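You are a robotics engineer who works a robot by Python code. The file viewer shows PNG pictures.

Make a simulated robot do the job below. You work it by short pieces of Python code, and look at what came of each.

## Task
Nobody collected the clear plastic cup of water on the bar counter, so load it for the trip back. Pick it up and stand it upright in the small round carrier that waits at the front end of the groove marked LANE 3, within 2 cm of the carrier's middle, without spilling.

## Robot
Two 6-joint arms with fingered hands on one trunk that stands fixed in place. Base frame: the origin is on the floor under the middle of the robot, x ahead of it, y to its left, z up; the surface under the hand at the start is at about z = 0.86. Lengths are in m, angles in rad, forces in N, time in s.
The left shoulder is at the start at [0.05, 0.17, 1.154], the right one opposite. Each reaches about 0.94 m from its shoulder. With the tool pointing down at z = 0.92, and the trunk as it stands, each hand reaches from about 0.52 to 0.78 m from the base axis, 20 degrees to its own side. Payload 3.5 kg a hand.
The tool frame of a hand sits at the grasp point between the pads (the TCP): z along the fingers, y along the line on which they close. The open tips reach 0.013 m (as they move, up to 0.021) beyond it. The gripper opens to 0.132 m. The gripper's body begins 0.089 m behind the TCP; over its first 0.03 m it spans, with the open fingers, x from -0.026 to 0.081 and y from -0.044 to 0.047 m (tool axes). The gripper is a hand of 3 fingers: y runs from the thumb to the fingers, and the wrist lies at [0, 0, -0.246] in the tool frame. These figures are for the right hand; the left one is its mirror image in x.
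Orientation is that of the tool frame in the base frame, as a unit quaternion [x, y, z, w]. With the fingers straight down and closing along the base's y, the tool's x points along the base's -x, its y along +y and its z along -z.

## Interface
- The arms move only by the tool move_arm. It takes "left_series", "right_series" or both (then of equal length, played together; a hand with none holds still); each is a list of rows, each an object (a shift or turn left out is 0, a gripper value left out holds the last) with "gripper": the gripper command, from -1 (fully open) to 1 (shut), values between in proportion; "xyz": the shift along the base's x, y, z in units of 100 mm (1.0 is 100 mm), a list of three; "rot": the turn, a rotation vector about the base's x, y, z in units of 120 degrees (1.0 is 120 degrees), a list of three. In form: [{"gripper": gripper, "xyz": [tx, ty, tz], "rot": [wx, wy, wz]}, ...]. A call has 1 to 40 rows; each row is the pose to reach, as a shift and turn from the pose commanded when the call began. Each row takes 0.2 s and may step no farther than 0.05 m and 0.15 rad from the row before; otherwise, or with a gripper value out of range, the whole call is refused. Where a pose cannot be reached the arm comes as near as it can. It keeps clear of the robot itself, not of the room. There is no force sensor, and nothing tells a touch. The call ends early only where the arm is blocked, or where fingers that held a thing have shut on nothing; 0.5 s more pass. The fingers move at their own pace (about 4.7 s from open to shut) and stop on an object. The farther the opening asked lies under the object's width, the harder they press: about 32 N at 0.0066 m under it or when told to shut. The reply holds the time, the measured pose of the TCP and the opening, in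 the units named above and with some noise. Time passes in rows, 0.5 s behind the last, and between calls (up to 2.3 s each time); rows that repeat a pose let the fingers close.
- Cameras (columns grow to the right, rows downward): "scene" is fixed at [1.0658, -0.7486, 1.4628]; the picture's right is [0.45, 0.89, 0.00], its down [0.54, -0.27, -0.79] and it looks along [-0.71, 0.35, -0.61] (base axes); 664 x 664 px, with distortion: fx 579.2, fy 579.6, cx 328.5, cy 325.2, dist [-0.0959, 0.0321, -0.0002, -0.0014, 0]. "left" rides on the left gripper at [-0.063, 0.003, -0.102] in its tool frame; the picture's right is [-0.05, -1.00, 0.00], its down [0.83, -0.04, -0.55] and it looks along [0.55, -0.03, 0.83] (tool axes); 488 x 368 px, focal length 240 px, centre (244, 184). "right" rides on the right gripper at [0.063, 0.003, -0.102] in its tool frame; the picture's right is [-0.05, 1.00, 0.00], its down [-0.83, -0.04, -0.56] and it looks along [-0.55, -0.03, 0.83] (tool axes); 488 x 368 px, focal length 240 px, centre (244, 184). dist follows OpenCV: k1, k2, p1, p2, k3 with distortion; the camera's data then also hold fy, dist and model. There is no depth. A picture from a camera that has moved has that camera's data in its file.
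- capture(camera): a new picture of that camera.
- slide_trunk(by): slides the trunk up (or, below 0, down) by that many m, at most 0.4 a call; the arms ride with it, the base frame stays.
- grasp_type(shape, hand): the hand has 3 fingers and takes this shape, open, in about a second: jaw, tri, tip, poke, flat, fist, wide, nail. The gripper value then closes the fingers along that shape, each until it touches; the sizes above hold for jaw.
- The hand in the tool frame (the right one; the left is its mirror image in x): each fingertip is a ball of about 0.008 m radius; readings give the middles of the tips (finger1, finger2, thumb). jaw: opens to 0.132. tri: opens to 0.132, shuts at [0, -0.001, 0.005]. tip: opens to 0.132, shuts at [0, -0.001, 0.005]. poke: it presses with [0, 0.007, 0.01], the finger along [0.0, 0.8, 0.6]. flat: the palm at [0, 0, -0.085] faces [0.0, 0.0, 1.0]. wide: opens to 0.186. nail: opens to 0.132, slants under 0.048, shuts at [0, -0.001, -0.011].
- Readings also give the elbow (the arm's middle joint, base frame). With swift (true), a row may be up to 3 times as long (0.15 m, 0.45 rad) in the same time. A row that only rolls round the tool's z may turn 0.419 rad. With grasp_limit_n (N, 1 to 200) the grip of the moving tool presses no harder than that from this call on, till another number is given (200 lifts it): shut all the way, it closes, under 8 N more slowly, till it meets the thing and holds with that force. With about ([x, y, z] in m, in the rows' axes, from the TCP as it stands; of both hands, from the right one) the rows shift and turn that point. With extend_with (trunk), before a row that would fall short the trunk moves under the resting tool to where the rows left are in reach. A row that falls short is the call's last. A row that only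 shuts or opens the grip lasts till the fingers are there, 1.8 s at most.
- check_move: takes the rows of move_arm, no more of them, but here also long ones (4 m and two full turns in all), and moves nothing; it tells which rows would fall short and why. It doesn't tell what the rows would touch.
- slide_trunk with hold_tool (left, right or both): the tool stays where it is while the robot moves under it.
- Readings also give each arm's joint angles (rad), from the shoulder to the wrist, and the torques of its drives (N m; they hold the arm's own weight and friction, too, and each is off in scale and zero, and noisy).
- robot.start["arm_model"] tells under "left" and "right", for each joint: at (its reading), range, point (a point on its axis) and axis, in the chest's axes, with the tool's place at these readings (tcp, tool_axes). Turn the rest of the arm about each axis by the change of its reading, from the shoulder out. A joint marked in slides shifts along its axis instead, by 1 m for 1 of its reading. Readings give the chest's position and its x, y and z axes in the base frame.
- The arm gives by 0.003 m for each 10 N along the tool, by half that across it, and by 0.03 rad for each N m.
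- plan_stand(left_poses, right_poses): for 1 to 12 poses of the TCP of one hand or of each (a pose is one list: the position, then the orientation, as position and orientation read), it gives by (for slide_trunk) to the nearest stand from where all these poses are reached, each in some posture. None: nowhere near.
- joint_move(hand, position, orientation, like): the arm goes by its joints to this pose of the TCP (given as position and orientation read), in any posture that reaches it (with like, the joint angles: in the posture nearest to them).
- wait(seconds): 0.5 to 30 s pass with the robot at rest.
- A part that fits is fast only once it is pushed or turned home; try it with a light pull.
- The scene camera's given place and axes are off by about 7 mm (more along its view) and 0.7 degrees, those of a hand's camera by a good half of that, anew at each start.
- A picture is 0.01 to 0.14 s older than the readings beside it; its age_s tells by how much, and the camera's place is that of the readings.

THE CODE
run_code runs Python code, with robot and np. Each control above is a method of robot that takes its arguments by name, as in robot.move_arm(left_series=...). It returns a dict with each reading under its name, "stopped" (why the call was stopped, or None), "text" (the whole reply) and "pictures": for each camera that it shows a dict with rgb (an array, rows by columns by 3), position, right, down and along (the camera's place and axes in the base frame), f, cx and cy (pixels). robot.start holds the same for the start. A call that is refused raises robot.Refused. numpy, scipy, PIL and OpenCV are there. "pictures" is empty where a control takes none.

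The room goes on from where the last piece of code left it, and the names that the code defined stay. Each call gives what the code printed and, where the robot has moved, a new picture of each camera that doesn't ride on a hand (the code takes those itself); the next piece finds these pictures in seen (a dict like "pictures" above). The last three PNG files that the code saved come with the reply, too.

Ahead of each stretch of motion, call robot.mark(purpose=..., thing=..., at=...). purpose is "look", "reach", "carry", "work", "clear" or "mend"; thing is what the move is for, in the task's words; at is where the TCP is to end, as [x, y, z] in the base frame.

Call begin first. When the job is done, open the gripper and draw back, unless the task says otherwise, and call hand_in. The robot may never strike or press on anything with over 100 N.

Request:
begin()

```text
The code runs in /workdir/runs/start0.
time_s: 0.0
left_position: [0.5091, -0.0658, 1.0847]
left_orientation: [0.0, 1.0, 0.0, 0.0]
left_finger_gap: 0.1317
left_shape: jaw
left_fingertips: [[-0.0116, 0.0738, 0.0054], [0.0118, 0.0732, 0.0053], [-0.0002, -0.0761, 0.004]]
left_joint angles: [-0.471, 1.902, 0.0, 0.126, 0.0, -1.902, 2.042]
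left_joint torques: [0.94, 13.33, -0.26, 8.39, -0.08, 0.12, -0.01]
left_elbow: [0.4232, -0.0202, 1.2973]
right_position: [0.2195, -0.6835, 1.0176]
right_orientation: [0.001, 1.0, 0.0, 0.0]
right_finger_gap: 0.1316
right_shape: jaw
right_fingertips: [[0.0125, 0.0739, 0.0048], [-0.0114, 0.0739, 0.0052], [0.0002, -0.0748, 0.0037]]
right_joint angles: [1.25, 1.773, 0.0, 0.131, 0.0, -1.773, -2.82]
right_joint torques: [-0.58, 15.5, -0.18, 4.49, -0.05, 0.01, 0.05]
right_elbow: [0.1881, -0.5882, 1.2452]
trunk travel left (down, up): [-0.639, 0.071]
chest position: [-0.0007, -0.001, 1.1528]
chest axes: [[1.0, 0.0, 0.0002], [0.0, 1.0, 0.0009], [-0.0002, -0.0009, 1.0]]
at 0 s; pictures: scene
```

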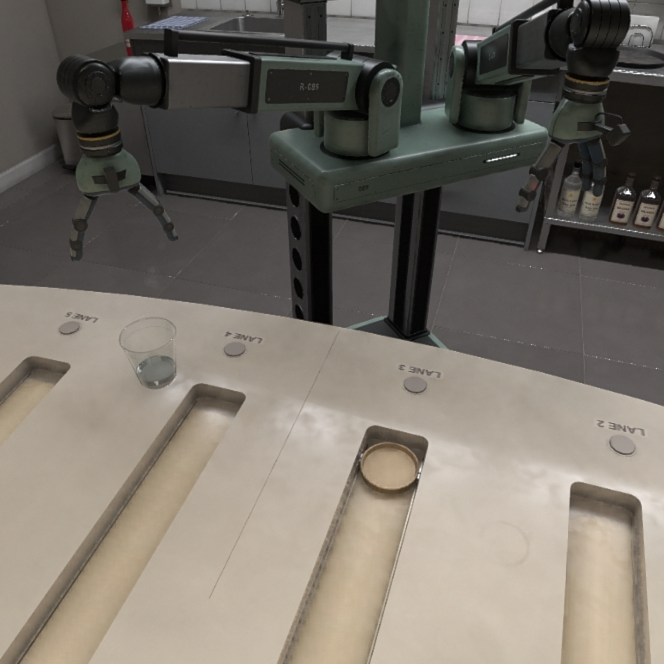

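```python
import numpy as np, cv2, json
from PIL import Image
s=robot.start
for k,v in s.items():
    if k not in('pictures','text'): print(k, v)
p=s['pictures']['scene']
print({k:v for k,v in p.items() if k!='rgb'})
im=Image.fromarray(p['rgb'])
im.crop((90,290,260,420)).resize((1190,910),Image.BICUBIC).save('a.png')
im.crop((330,400,460,530)).resize((1040,1040),Image.BICUBIC).save('b.png')
L=robot.capture(camera='left')['pictures']['left'];R=robot.capture(camera='right')['pictures']['right']
Image.fromarray(np.hstack([L['rgb'],R['rgb']])).resize((1952,736),Image.BICUBIC).save('c.png')
for q in (L,R): print({k:v for k,v in q.items() if k!='rgb'})
```

```text
stopped None
time_s 0.0
left_position [0.5091, -0.0658, 1.0847]
left_orientation [0.0, 1.0, 0.0, 0.0]
left_finger_gap 0.1317
left_shape jaw
left_fingertips [[-0.0116, 0.0738, 0.0054], [0.0118, 0.0732, 0.0053], [-0.0002, -0.0761, 0.004]]
left_joint angles [-0.471, 1.902, 0.0, 0.126, 0.0, -1.902, 2.042]
left_joint torques [0.94, 13.33, -0.26, 8.39, -0.08, 0.12, -0.01]
left_elbow [0.4232, -0.0202, 1.2973]
right_position [0.2195, -0.6835, 1.0176]
right_orientation [0.001, 1.0, 0.0, 0.0]
right_finger_gap 0.1316
right_shape jaw
right_fingertips [[0.0125, 0.0739, 0.0048], [-0.0114, 0.0739, 0.0052], [0.0002, -0.0748, 0.0037]]
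right_joint angles [1.25, 1.773, 0.0, 0.131, 0.0, -1.773, -2.82]
right_joint torques [-0.58, 15.5, -0.18, 4.49, -0.05, 0.01, 0.05]
right_elbow [0.1881, -0.5882, 1.2452]
trunk travel left (down, up) [-0.639, 0.071]
chest position [-0.0007, -0.001, 1.1528]
chest axes [[1.0, 0.0, 0.0002], [0.0, 1.0, 0.0009], [-0.0002, -0.0009, 1.0]]
arm_model {'left': {'at': [-0.47159, 1.90293, 0.00017, 0.12479, 0.00017, -1.90241, 2.04256], 'range': [[-1.8675, 1.8675], [0.66323, 2.40855], [0.0, 0.0], [0.0, 0.27925], [-2.86234, 2.86234], [-2.00713, 2.00713], [-3.00197, 3.00197]], 'point': [[0.0503, 0.1709, -0.1295], [0.0503, 0.171, 0.0005], [0.303, 0.0422, 0.0984], [0.4249, -0.0199, 0.1457], [0.4249, -0.0199, 0.1457], [0.5092, -0.0628, 0.1783], [0.5092, -0.0629, 0.1133]], 'axis': [[0.0002, 0.0009, 1.0], [-0.4543, -0.8908, 0.0009], [0.0, 0.0, 0.0], [0.8422, -0.4292, 0.3263], [-0.8422, 0.4292, -0.3263], [-0.4544, -0.8908, 0.0011], [-0.0002, 0.0013, 1.0]], 'slides': [False, False, False, True, False, False, False], 'tcp': [0.5092, -0.0632, -0.068], 'tool_axes': [[-1.0, 0.0, -0.0002], [0.0, 1.0, -0.0013], [0.0002, -0.0013, -1.0]]}, 'right': {'at': [1.25, 1.77395, 0.0, 0.13073, -0.00017, -1.77395, -2.82063], 'range': [[-1.8675, 1.8675], [0.66323, 2.40855], [0.0, 0.0], [0.0, 0.27925], [-2.86234, 2.86234], [-2.00713, 2.00713], [-3.00197, 3.00197]], 'point': [[0.0503, -0.1691, -0.1292], [0.0503, -0.169, 0.0008], [0.143, -0.4478, 0.0616], [0.1895, -0.5879, 0.0921], [0.1895, -0.5879, 0.0921], [0.2204, -0.6808, 0.1123], [0.2204, -0.6809, 0.0473]], 'axis': [[-0.0002, -0.0009, -1.0], [-0.949, -0.3153, 0.0005], [0.0, 0.0, 0.0], [0.3089, -0.9293, 0.2025], [0.3089, -0.9293, 0.2025], [-0.949, -0.3153, 0.0006], [-0.0003, -0.0009, -1.0]], 'slides': [False, False, False, True, False, False, False], 'tcp': [0.2203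, -0.681, -0.134], 'tool_axes': [[-1.0, 0.0001, 0.0003], [0.0001, 1.0, -0.0009], [-0.0003, -0.0009, -1.0]]}}
{'position': array([ 1.0658, -0.7486,  1.4628]), 'right': array([0.4464, 0.8948, 0.    ]), 'down': array([ 0.5439, -0.2714, -0.7941]), 'along': array([-0.7105,  0.3545, -0.6078]), 'f': 579.2, 'cx': 328.5, 'cy': 325.2, 'fy': 579.6, 'dist': array([-0.0959,  0.0321, -0.0002, -0.0014,  0.    ]), 'model': 'radial', 'age_s': 0.101}
{'position': array([ 0.5726, -0.0632,  1.1884]), 'right': array([ 5.250e-02, -9.986e-01, -7.000e-04]), 'down': array([-0.83  , -0.0441,  0.5561]), 'along': array([-0.5554, -0.0286, -0.8311]), 'f': 240.2, 'cx': 244.0, 'cy': 184.0, 'age_s': 0.048}
{'position': array([ 0.1574, -0.6795,  1.1191]), 'right': array([5.130e-02, 9.986e-01, 3.000e-04]), 'down': array([ 0.8309, -0.0429,  0.5547]), 'along': array([ 0.554 , -0.0282, -0.8321]), 'f': 240.2, 'cx': 244.0, 'cy': 184.0, 'age_s': 0.053}
at 0 s; pictures: a.png, b.png, c.png
```

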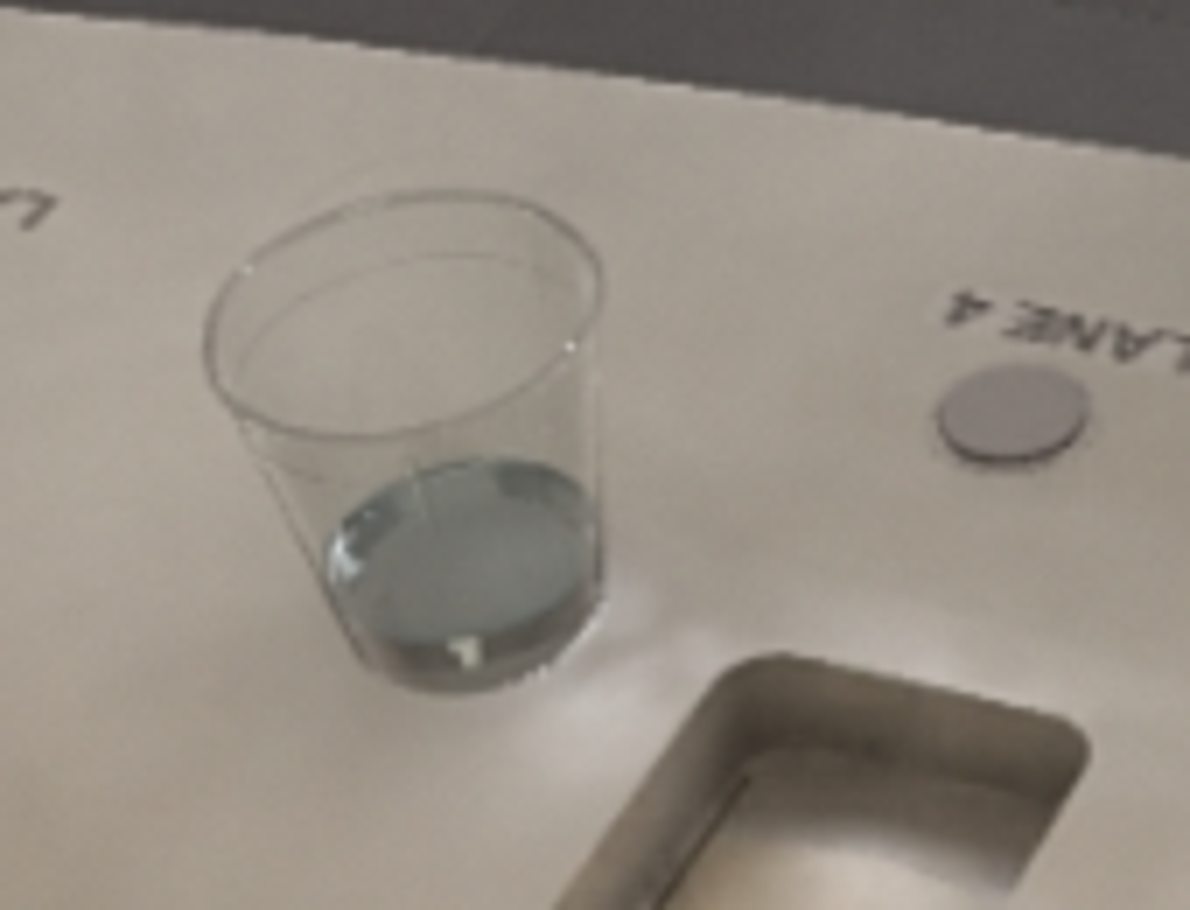

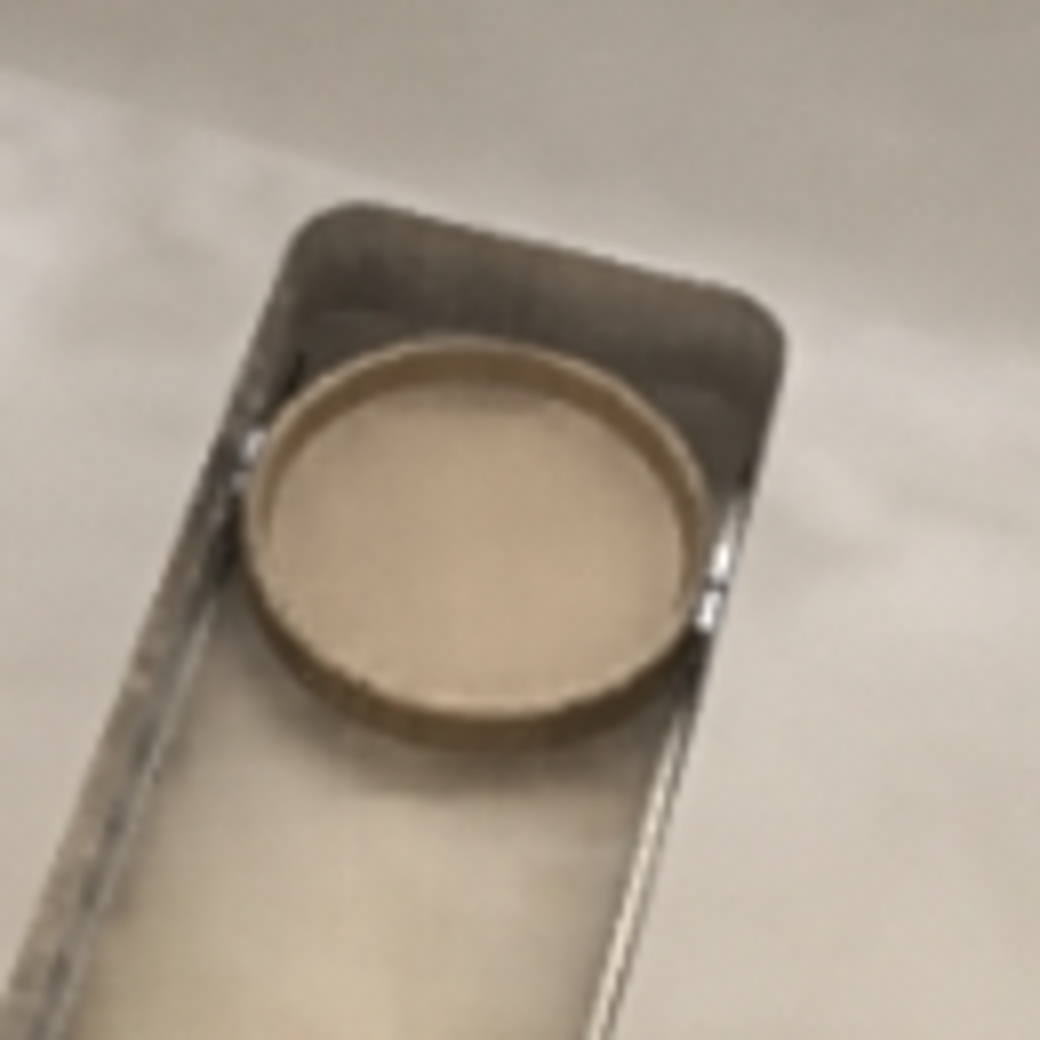

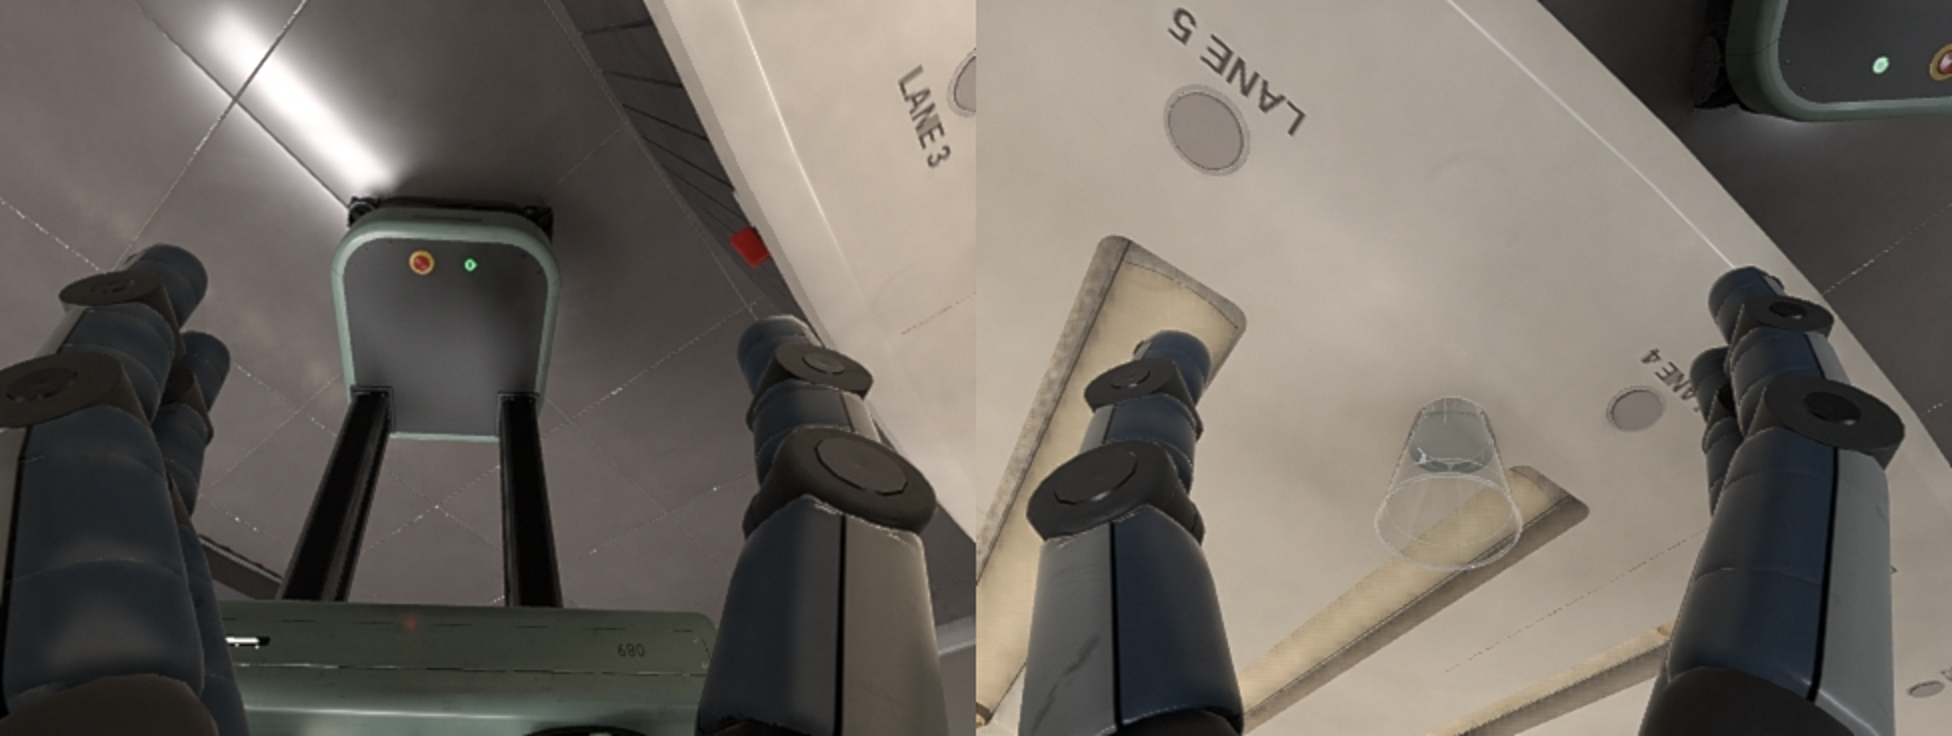

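```python
S0=p; R0=R; L0=L
def ray(c,u,v):
    K=np.array([[c['f'],0,c['cx']],[0,c.get('fy',c['f']),c['cy']],[0,0,1.]])
    d=np.array(c.get('dist',np.zeros(5)),float)
    x,y=cv2.undistortPoints(np.array([[[u,v]]],float),K,d)[0,0]
    r=x*np.array(c['right'])+y*np.array(c['down'])+np.array(c['along'])
    return np.array(c['position']),r/np.linalg.norm(r)
def onz(c,u,v,z):
    o,r=ray(c,u,v); return o+r*(z-o[2])/r[2]
def proj(c,P):
    P=np.atleast_2d(P)-np.array(c['position'])
    Q=np.stack([P@np.array(c['right']),P@np.array(c['down']),P@np.array(c['along'])],1)
    K=np.array([[c['f'],0,c['cx']],[0,c.get('fy',c['f']),c['cy']],[0,0,1.]])
    d=np.array(c.get('dist',np.zeros(5)),float)
    return cv2.projectPoints(Q,np.zeros(3),np.zeros(3),K,d)[0][:,0]
def tri(*rs):
    A=np.zeros((3,3));b=np.zeros(3)
    for o,r in rs:
        M=np.eye(3)-np.outer(r,r);A+=M;b+=M@o
    P=np.linalg.solve(A,b)
    return P,[np.linalg.norm(np.cross(P-o,r)) for o,r in rs]
print('btn5',tri(ray(S0,69.5,327.5),ray(R0,(1206-976)/2,130/2)))
print('btn4',tri(ray(S0,234.3,348.7),ray(R0,(1636-976)/2,409/2)))
print('btn3',tri(ray(S0,415,384),ray(R0,(1925-976)/2,689/2)))
print('rim',tri(ray(S0,90+403/7,290+313/7),ray(R0,(1448-976)/2,521/2)))
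print('water',tri(ray(S0,90+463/7,290+555/7),ray(R0,(1450-976)/2,440/2)))
for z in(.86,.85,.84): print(onz(S0,330+476/8,400+526/8,z))
im=Image.fromarray(R0['rgb']);im.crop((180,180,320,300)).resize((1120,960),Image.BICUBIC).save('a.png')
Image.fromarray(R0['rgb']).resize((1464,1104),Image.BICUBIC).save('b.png')
Image.fromarray(S0['rgb']).resize((1328,1328),Image.BICUBIC).save('c.png')
```

```text
btn5 (array([ 0.18318036, -0.80072832,  0.87118245]), [np.float64(0.0003928822776393259), np.float64(0.0003928822776394854)])
btn4 (array([ 0.36294603, -0.5706682 ,  0.86980928]), [np.float64(0.004962679085683352), np.float64(0.0049626790856832775)])
btn3 (array([ 0.59108049, -0.36442606,  0.9318956 ]), [np.float64(0.02522824257461423), np.float64(0.02522824257461423)])
rim (array([ 0.36922695, -0.69555341,  0.94935433]), [np.float64(0.0034114143286956577), np.float64(0.0034114143286955965)])
water (array([ 0.37043563, -0.69576205,  0.88376566]), [np.float64(0.0037750558508452547), np.float64(0.0037750558508452318)])
[ 0.66710648 -0.46047657  0.86      ]
[ 0.66049245 -0.45569682  0.85      ]
[ 0.65387843 -0.45091707  0.84      ]
at 0 s; pictures: a.png, b.png, c.png
```

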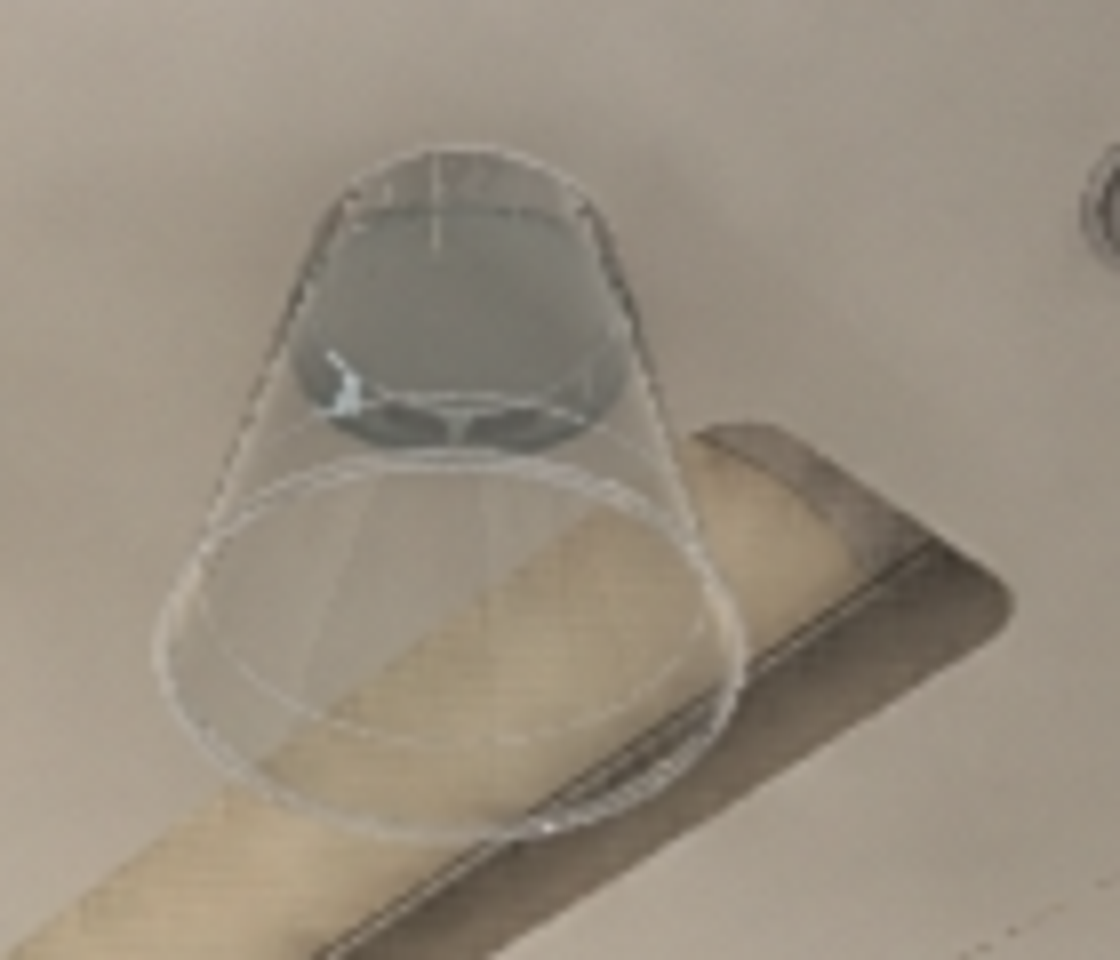

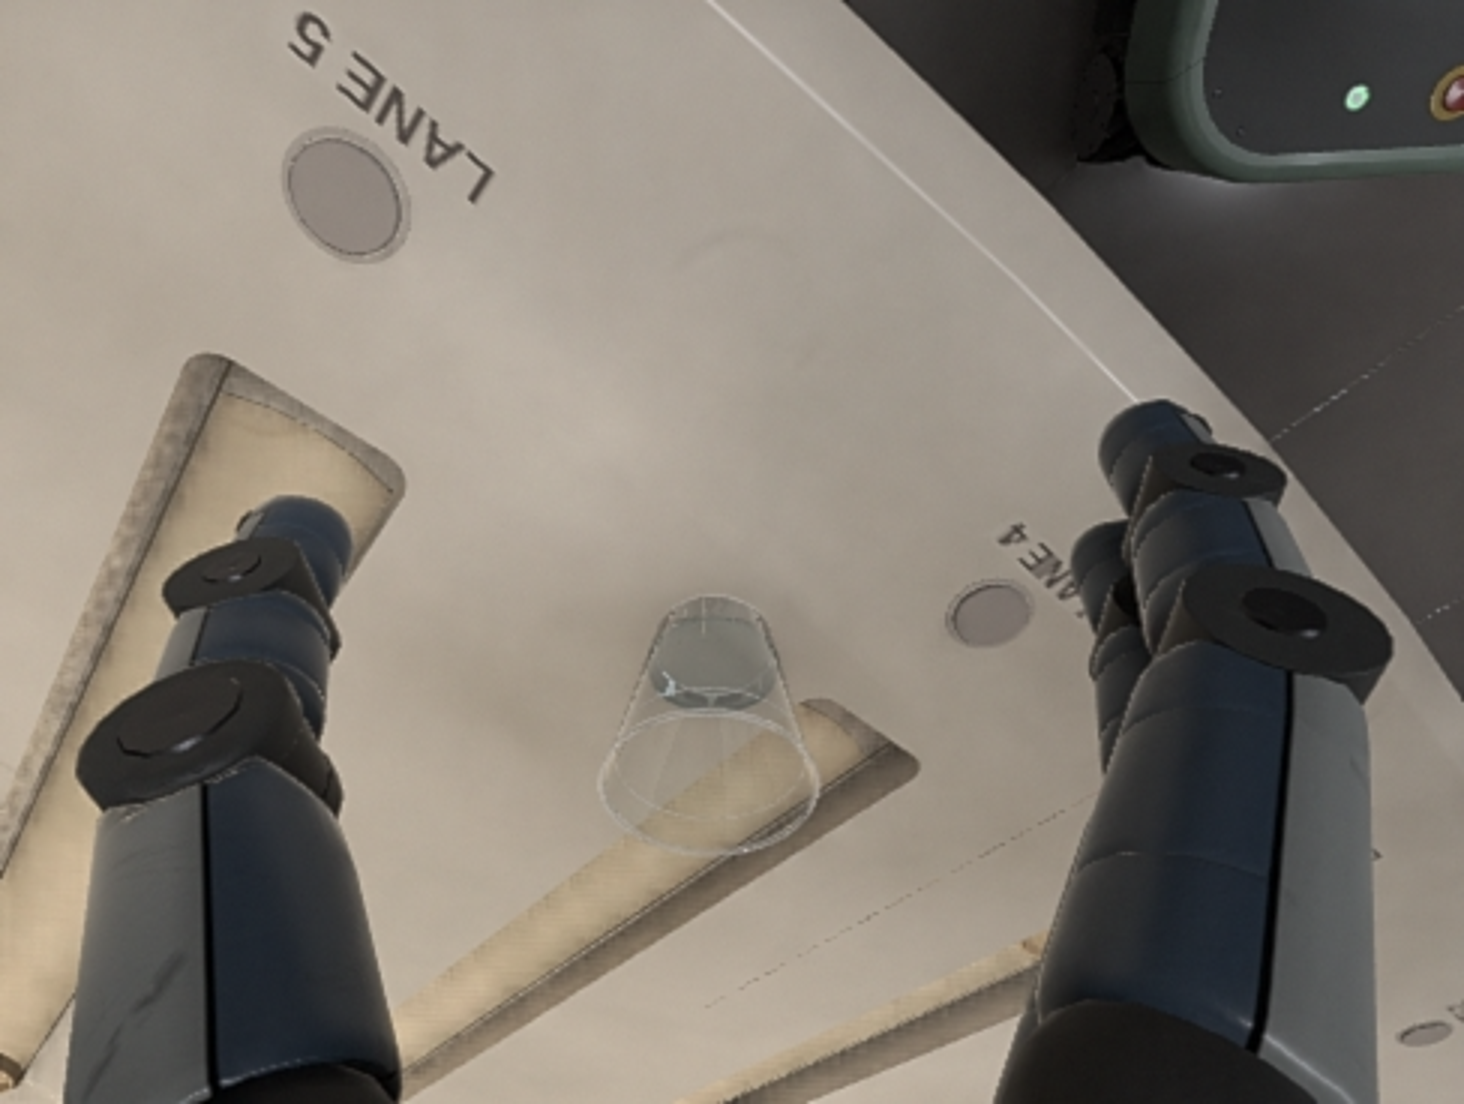

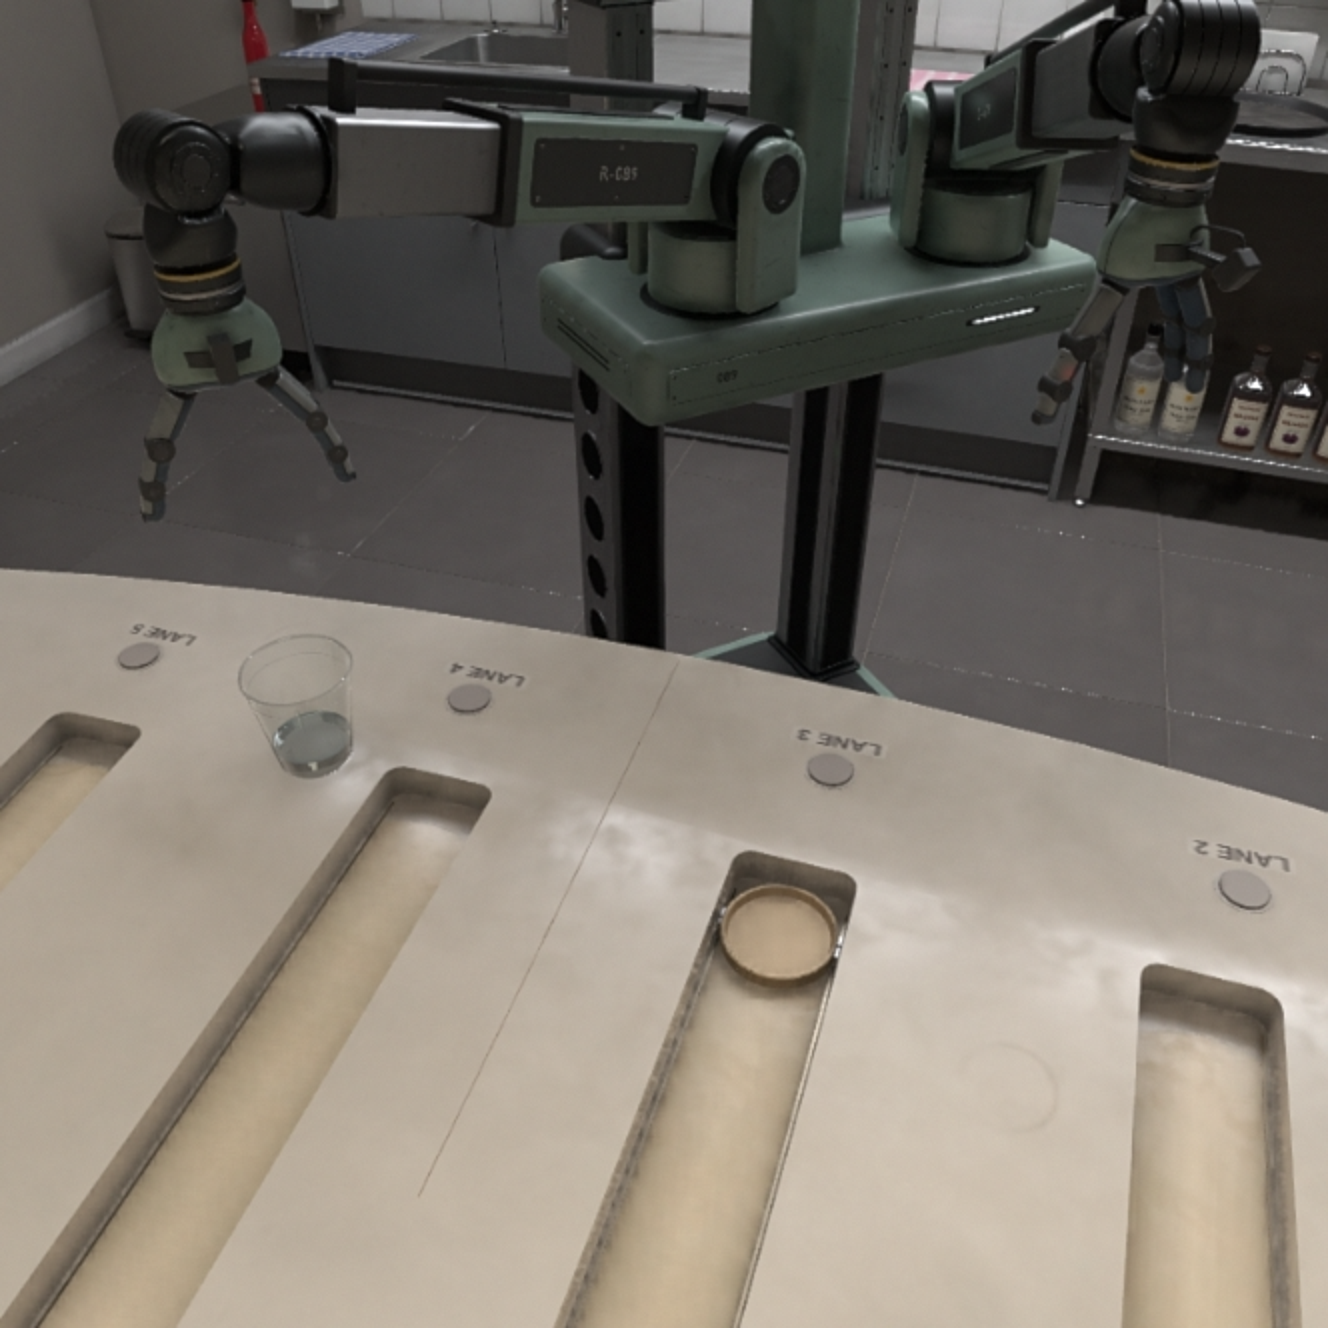

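```python
from scipy.optimize import least_squares
from scipy.spatial.transform import Rotation as Rot
def tips(r,h):
    Rm=Rot.from_quat(r[h+'_orientation']).as_matrix()
    return np.array(r[h+'_position'])+np.array(r[h+'_fingertips'])@Rm.T
def crop(c,box,k,pts=(),name='a.png',lines=()):
    a=np.array(Image.fromarray(c['rgb']).crop(box).resize(((box[2]-box[0])*k,(box[3]-box[1])*k),Image.BICUBIC))
    for u,v in pts: cv2.circle(a,(int((u-box[0])*k),int((v-box[1])*k)),2,(255,0,0),-1)
    if name: Image.fromarray(a).save(name)
    return a
crop(S0,(55,190,195,280),8,proj(S0,tips(s,'right')),'a.png')
crop(S0,(500,140,640,230),8,proj(S0,tips(s,'left')),'b.png')
crop(L0,(400,0,488,110),8,[],'c.png');
print('btn2',tri(ray(S0,622.3,444.3),ray(R0,1424/3,1033/3)))
```

```text
btn2 (array([ 0.79420517, -0.17652919,  0.87074813]), [np.float64(0.008434700184786209), np.float64(0.008434700184786186)])
at 0 s; pictures: a.png, b.png, c.png
```

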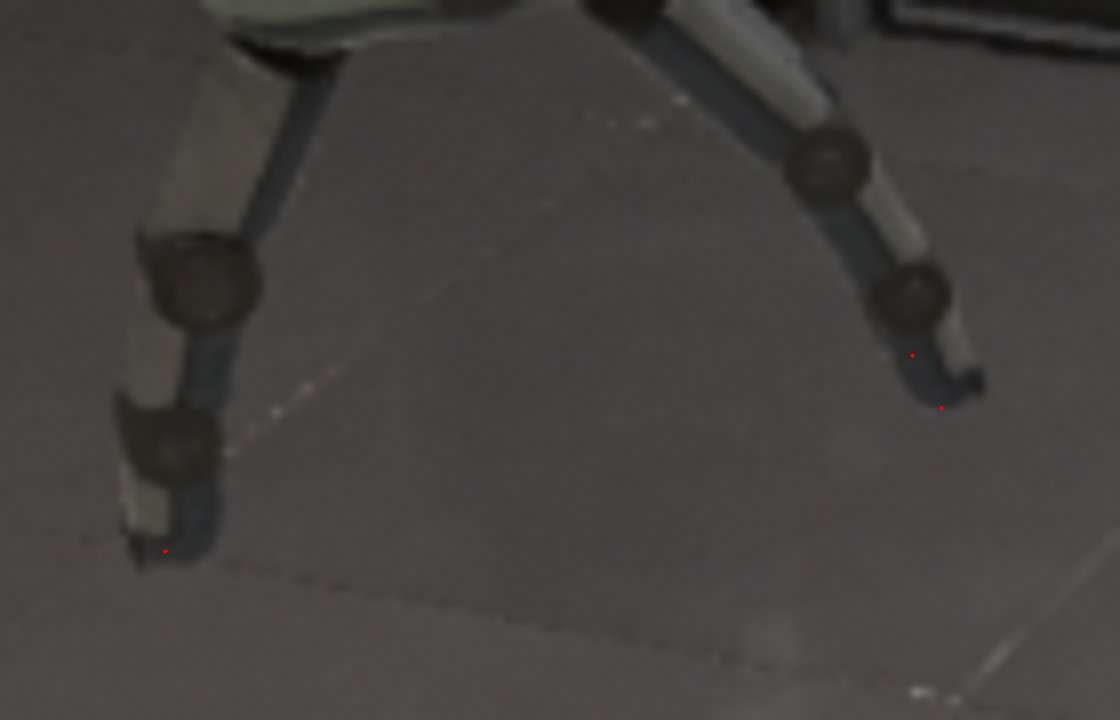

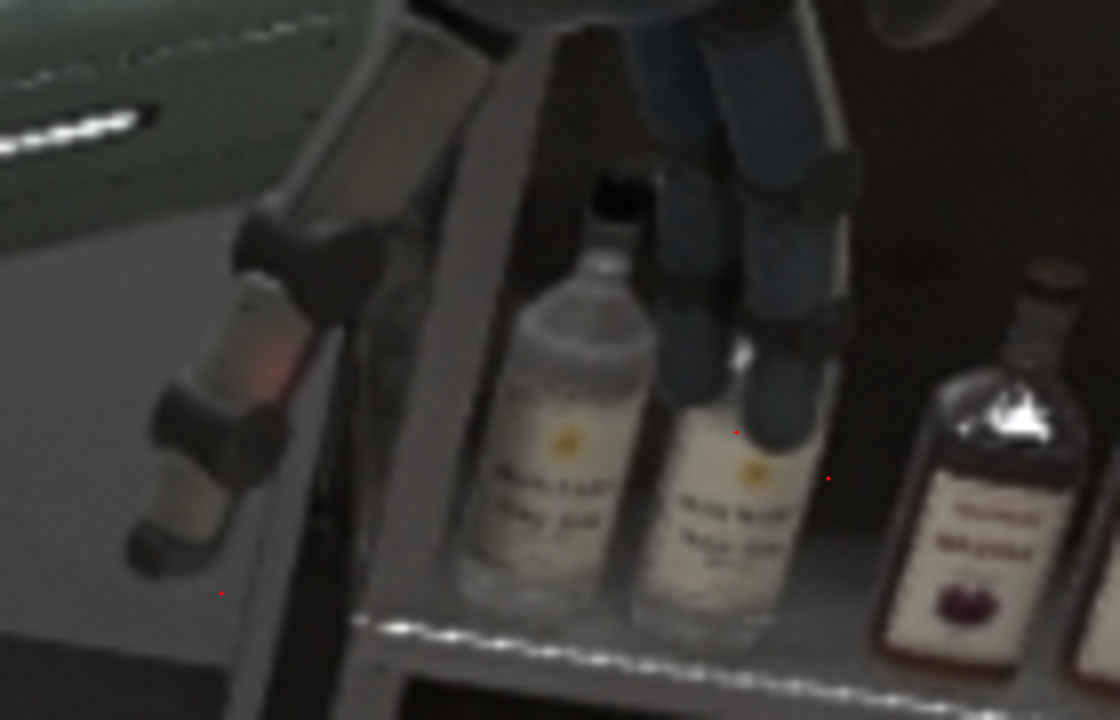

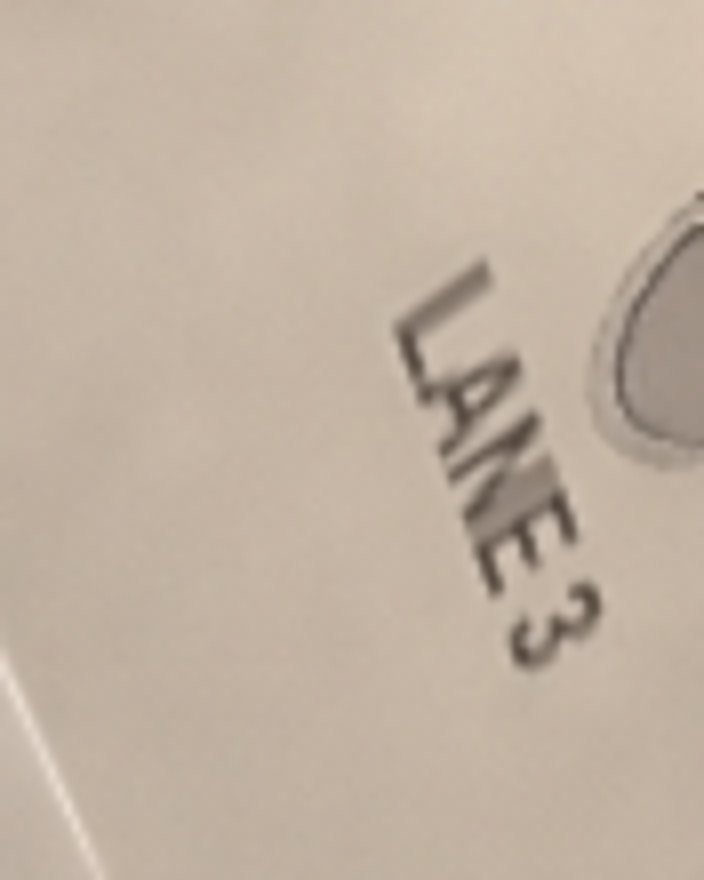

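```python
def adj(c,x):
    c=dict(c); Rm=Rot.from_rotvec(x[3:6]).as_matrix()
    c['position']=np.array(c['position'])+x[:3]
    for k in('right','down','along'): c[k]=Rm@np.array(c[k])
    return c
def cp(pts,o,k): return np.array(pts,float)/k+np.array(o)
rimR=cp([(158,660),(200,555),(300,485),(450,458),(600,490),(700,560),(742,660),(700,752),(550,828),(450,836),(300,808),(200,740)],(180,180),8)
rimS=cp([(208,350),(247,270),(350,208),(450,192),(540,210),(601,280),(570,347),(480,405),(350,437),(250,420)],(90,290),7)
botR=cp([(345,200),(400,158),(460,147),(530,160),(590,205)],(180,180),8)
botS=cp([(370,668),(410,688),(460,693),(540,672),(590,625)],(90,290),7)
carS=cp([(470,342),(335,385),(255,500),(300,618),(400,690),(500,710),(620,678),(700,575),(660,432),(580,367)],(330,400),8)
tipS=np.vstack([cp([(940,375),(180,530)],(55,190),8),cp([(778,418),(692,375),(180,545)],(500,140),8)])
tipP=np.vstack([tips(s,'right')[1:],tips(s,'left')])
btS=[(69.5,327.5),(234.5,348.7),(622.3,444.3)];btR=[(344/3,196/3),(988/3,613/3),(1424/3,1033/3)]
def circ_res(c,pts,C,r):
    P=np.array([onz(c,u,v,C[2]) for u,v in pts])
    d=P[:,:2]-C[:2]; Q=np.c_[C[:2]+r*d/np.linalg.norm(d,axis=1)[:,None],np.full(len(P),C[2])]
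    return (np.linalg.norm(d,axis=1)-r)*c['f']/np.linalg.norm(C-c['position'])*0.8
def res(x):
    S=adj(S0,x[:6]);Rr=adj(R0,x[6:12]);zt=x[12];cx,cy,zr,rr,rb=x[13:18];B=np.c_[x[18:24].reshape(3,2),np.full(3,zt+.003)]
    o=[x[:3]/.006,x[3:6]/.009,x[6:9]/.003,x[9:12]/.005,[(zt-.86)/.007]]
    o+=[(proj(S,tipP)-tipS).ravel()/1.0,(proj(S,B)-btS).ravel()/.5,(proj(Rr,B)-btR).ravel()/.5]
    o+=[circ_res(S,rimS,np.array([cx,cy,zr]),rr),circ_res(Rr,rimR,np.array([cx,cy,zr]),rr),circ_res(S,botS,np.array([cx,cy,zt]),rb),circ_res(Rr,botR,np.array([cx,cy,zt]),rb)]
    return np.concatenate(o)
x0=np.r_[np.zeros(12),.865,.37,-.695,.95,.04,.028,.183,-.8,.363,-.57,.794,-.176]
f=least_squares(res,x0,x_scale=.01); np.set_printoptions(precision=4,suppress=True,linewidth=150)
print(f.x,f.cost);print(np.sqrt(np.diag(np.linalg.inv(f.jac.T@f.jac))));print(f.fun)
S1=adj(S0,f.x[:6])
for z in (.865,.86,.855,.85,.84):
    g=least_squares(lambda y:circ_res(S1,carS,np.array([y[0],y[1],z]),y[2]),[.66,-.45,.04]);print(z,g.x,g.cost)
zt=f.x[12]
for q in [(300,232),(350,202),(745,287),(786,345),(20,970),(612,1035),(235,420),(722,600)]:
    print(q,onz(S1,330+q[0]/8,400+q[1]/8,zt))
print('btn3',onz(S1,415.2,384.3,zt+.003))
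```

```text
[ 0.01   -0.0061  0.0045 -0.0082 -0.004  -0.0081 -0.0014  0.0021  0.0039  0.0013  0.0007  0.0029  0.8612  0.3777 -0.6964  0.9484  0.0403  0.0246
  0.1832 -0.8046  0.3677 -0.5694  0.8042 -0.1687] 8.47083931035516
[0.0031 0.0038 0.0038 0.003  0.0043 0.0036 0.0028 0.0014 0.0018 0.0034 0.0035 0.0031 0.0021 0.0024 0.0012 0.0019 0.0004 0.0007 0.0029 0.0015 0.0023
 0.0013 0.0016 0.003 ]
[ 1.6593 -1.0219  0.7471 -0.9101 -0.4393 -0.9013 -0.4777  0.6866  1.2968  0.252   0.1317  0.5877  0.1647  0.0287  0.2303 -0.6346 -0.6507  0.5006
  0.3995 -0.0527  0.1544  0.3206 -0.735   0.4876  0.1307 -0.8488  0.2472  0.0103  0.0198 -0.2626  0.0136  0.7485  0.299  -0.0014 -0.0802 -0.3616
 -0.6995 -0.0938 -0.0299 -0.1919  0.2595 -0.2315 -0.8284  0.1853  0.8239  0.423  -0.1878  0.121   0.2481 -0.1454 -0.2872  0.2385  0.4452  0.2179
 -0.1851  0.0144  0.0113  0.7796 -0.1371 -0.5767 -0.3712  0.1099 -0.2155 -0.0039 -0.0175  0.0693  0.3425]
0.865 [ 0.684  -0.469   0.0367] 0.6083602579813397
0.86 [ 0.6807 -0.4667  0.037 ] 0.6083602579812617
0.855 [ 0.6775 -0.4643  0.0373] 0.6083602579813469
0.85 [ 0.6742 -0.4619  0.0376] 0.6083602579813884
0.84 [ 0.6677 -0.4572  0.0382] 0.6083602579812675
(300, 232) [ 0.6134 -0.4622  0.8612]
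(350, 202) [ 0.6114 -0.451   0.8612]
(745, 287) [ 0.6598 -0.4006  0.8612]
(786, 345) [ 0.6738 -0.4018  0.8612]
(20, 970) [ 0.7221 -0.5729  0.8612]
(612, 1035) [ 0.7725 -0.5003  0.8612]
(235, 420) [ 0.6446 -0.4927  0.8612]
(722, 600) [ 0.7134 -0.4413  0.8612]
btn3 [ 0.5714 -0.3554  0.8642]
at 0 s; pictures: none, as the robot has not moved
```

```python
cup=np.array([.3777,-.6964])
cmd=np.array(s['right_position'])
def rows_to(pts,g=None):
    out=[]
    for i,P in enumerate(pts):
        r={'xyz':[float(v) for v in (np.array(P)-cmd)*10]}
        if g is not None: r['gripper']=float(g[i] if np.ndim(g) else g)
        out.append(r)
    return out
ck=robot.check_move(right_series=rows_to([[*cup,.98],[*cup,.925],[*cup,.97],[.674,-.462,.97],[.674,-.462,.90],[.674,-.462,1.02]]))
print(ck['text'])
```

```text
every row is in reach
right fingertips at the last pose, as now bent (base frame): [[0.663, -0.386, 1.016], [0.687, -0.386, 1.016], [0.675, -0.535, 1.017]]
at 0 s; pictures: scene
```

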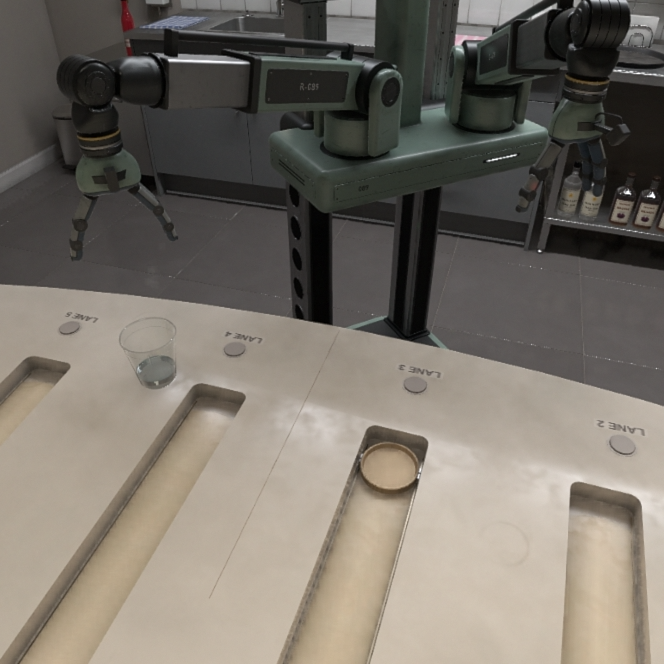

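```python
def ease(n):
    t=np.arange(1,n+1)/n; return t*t*(3-2*t)
def bez(ctrl,ts):
    out=[]
    for t in ts:
        P=np.array(ctrl,float)
        while len(P)>1: P=P[:-1]*(1-t)+P[1:]*t
        out.append(P[0])
    return out
def go(pts,g=None,**kw):
    global cmd,last
    last=robot.move_arm(right_series=rows_to(pts,g),**kw)
    cmd=np.array(pts[-1],float)
    print('stopped',last['stopped'],'cmd',cmd)
    for k,v in last.items():
        if k.startswith('right') or k in('time_s','chest position'): print(k,v)
    return last
gv=lambda w:1-w/.066
robot.mark(purpose='reach',thing='clear plastic cup of water',at=[float(cup[0]),float(cup[1]),.925])
r1=go(bez([cmd,[.35,-.695,1.015],[*cup,.975]],ease(8)),g=gv(.112))
R1=robot.capture(camera='right')['pictures']['right'];Sa=robot.capture(camera='scene')['pictures']['scene']
def circle(C,r,n=40):
    a=np.linspace(0,2*np.pi,n,endpoint=False);return np.array(C)+r*np.c_[np.cos(a),np.sin(a),0*a]
model=np.vstack([circle([*cup,.9484],.0403),circle([*cup,.8612],.0246)])
crop(R1,(0,0,488,368),3,proj(adj(R1,f.x[6:12]),np.vstack([model,tips(r1,'right')])),'a.png')
crop(Sa,(70,240,230,400),6,proj(S1,np.vstack([model,tips(r1,'right')])),'b.png');
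```

```text
stopped None cmd [ 0.3777 -0.6964  0.975 ]
time_s 2.8
right_position [0.3776, -0.6942, 0.9742]
right_orientation [0.001, 1.0, 0.001, 0.0]
right_finger_gap 0.111
right_shape jaw
right_fingertips [[0.0113, 0.0629, 0.0049], [-0.0119, 0.0642, 0.0045], [-0.0003, -0.0657, 0.0046]]
right_joint angles [1.011, 1.682, 0.0, 0.201, 0.0, -1.682, -2.581]
right_joint torques [-0.55, 18.14, -0.24, 2.81, -0.06, -0.06, 0.05]
right_elbow [0.3215, -0.6085, 1.2127]
right joints allow a turn about the tool's z of [5.585, -0.349]
chest position [-0.0005, -0.001, 1.1528]
at 3 s; pictures: scene, a.png, b.png
```

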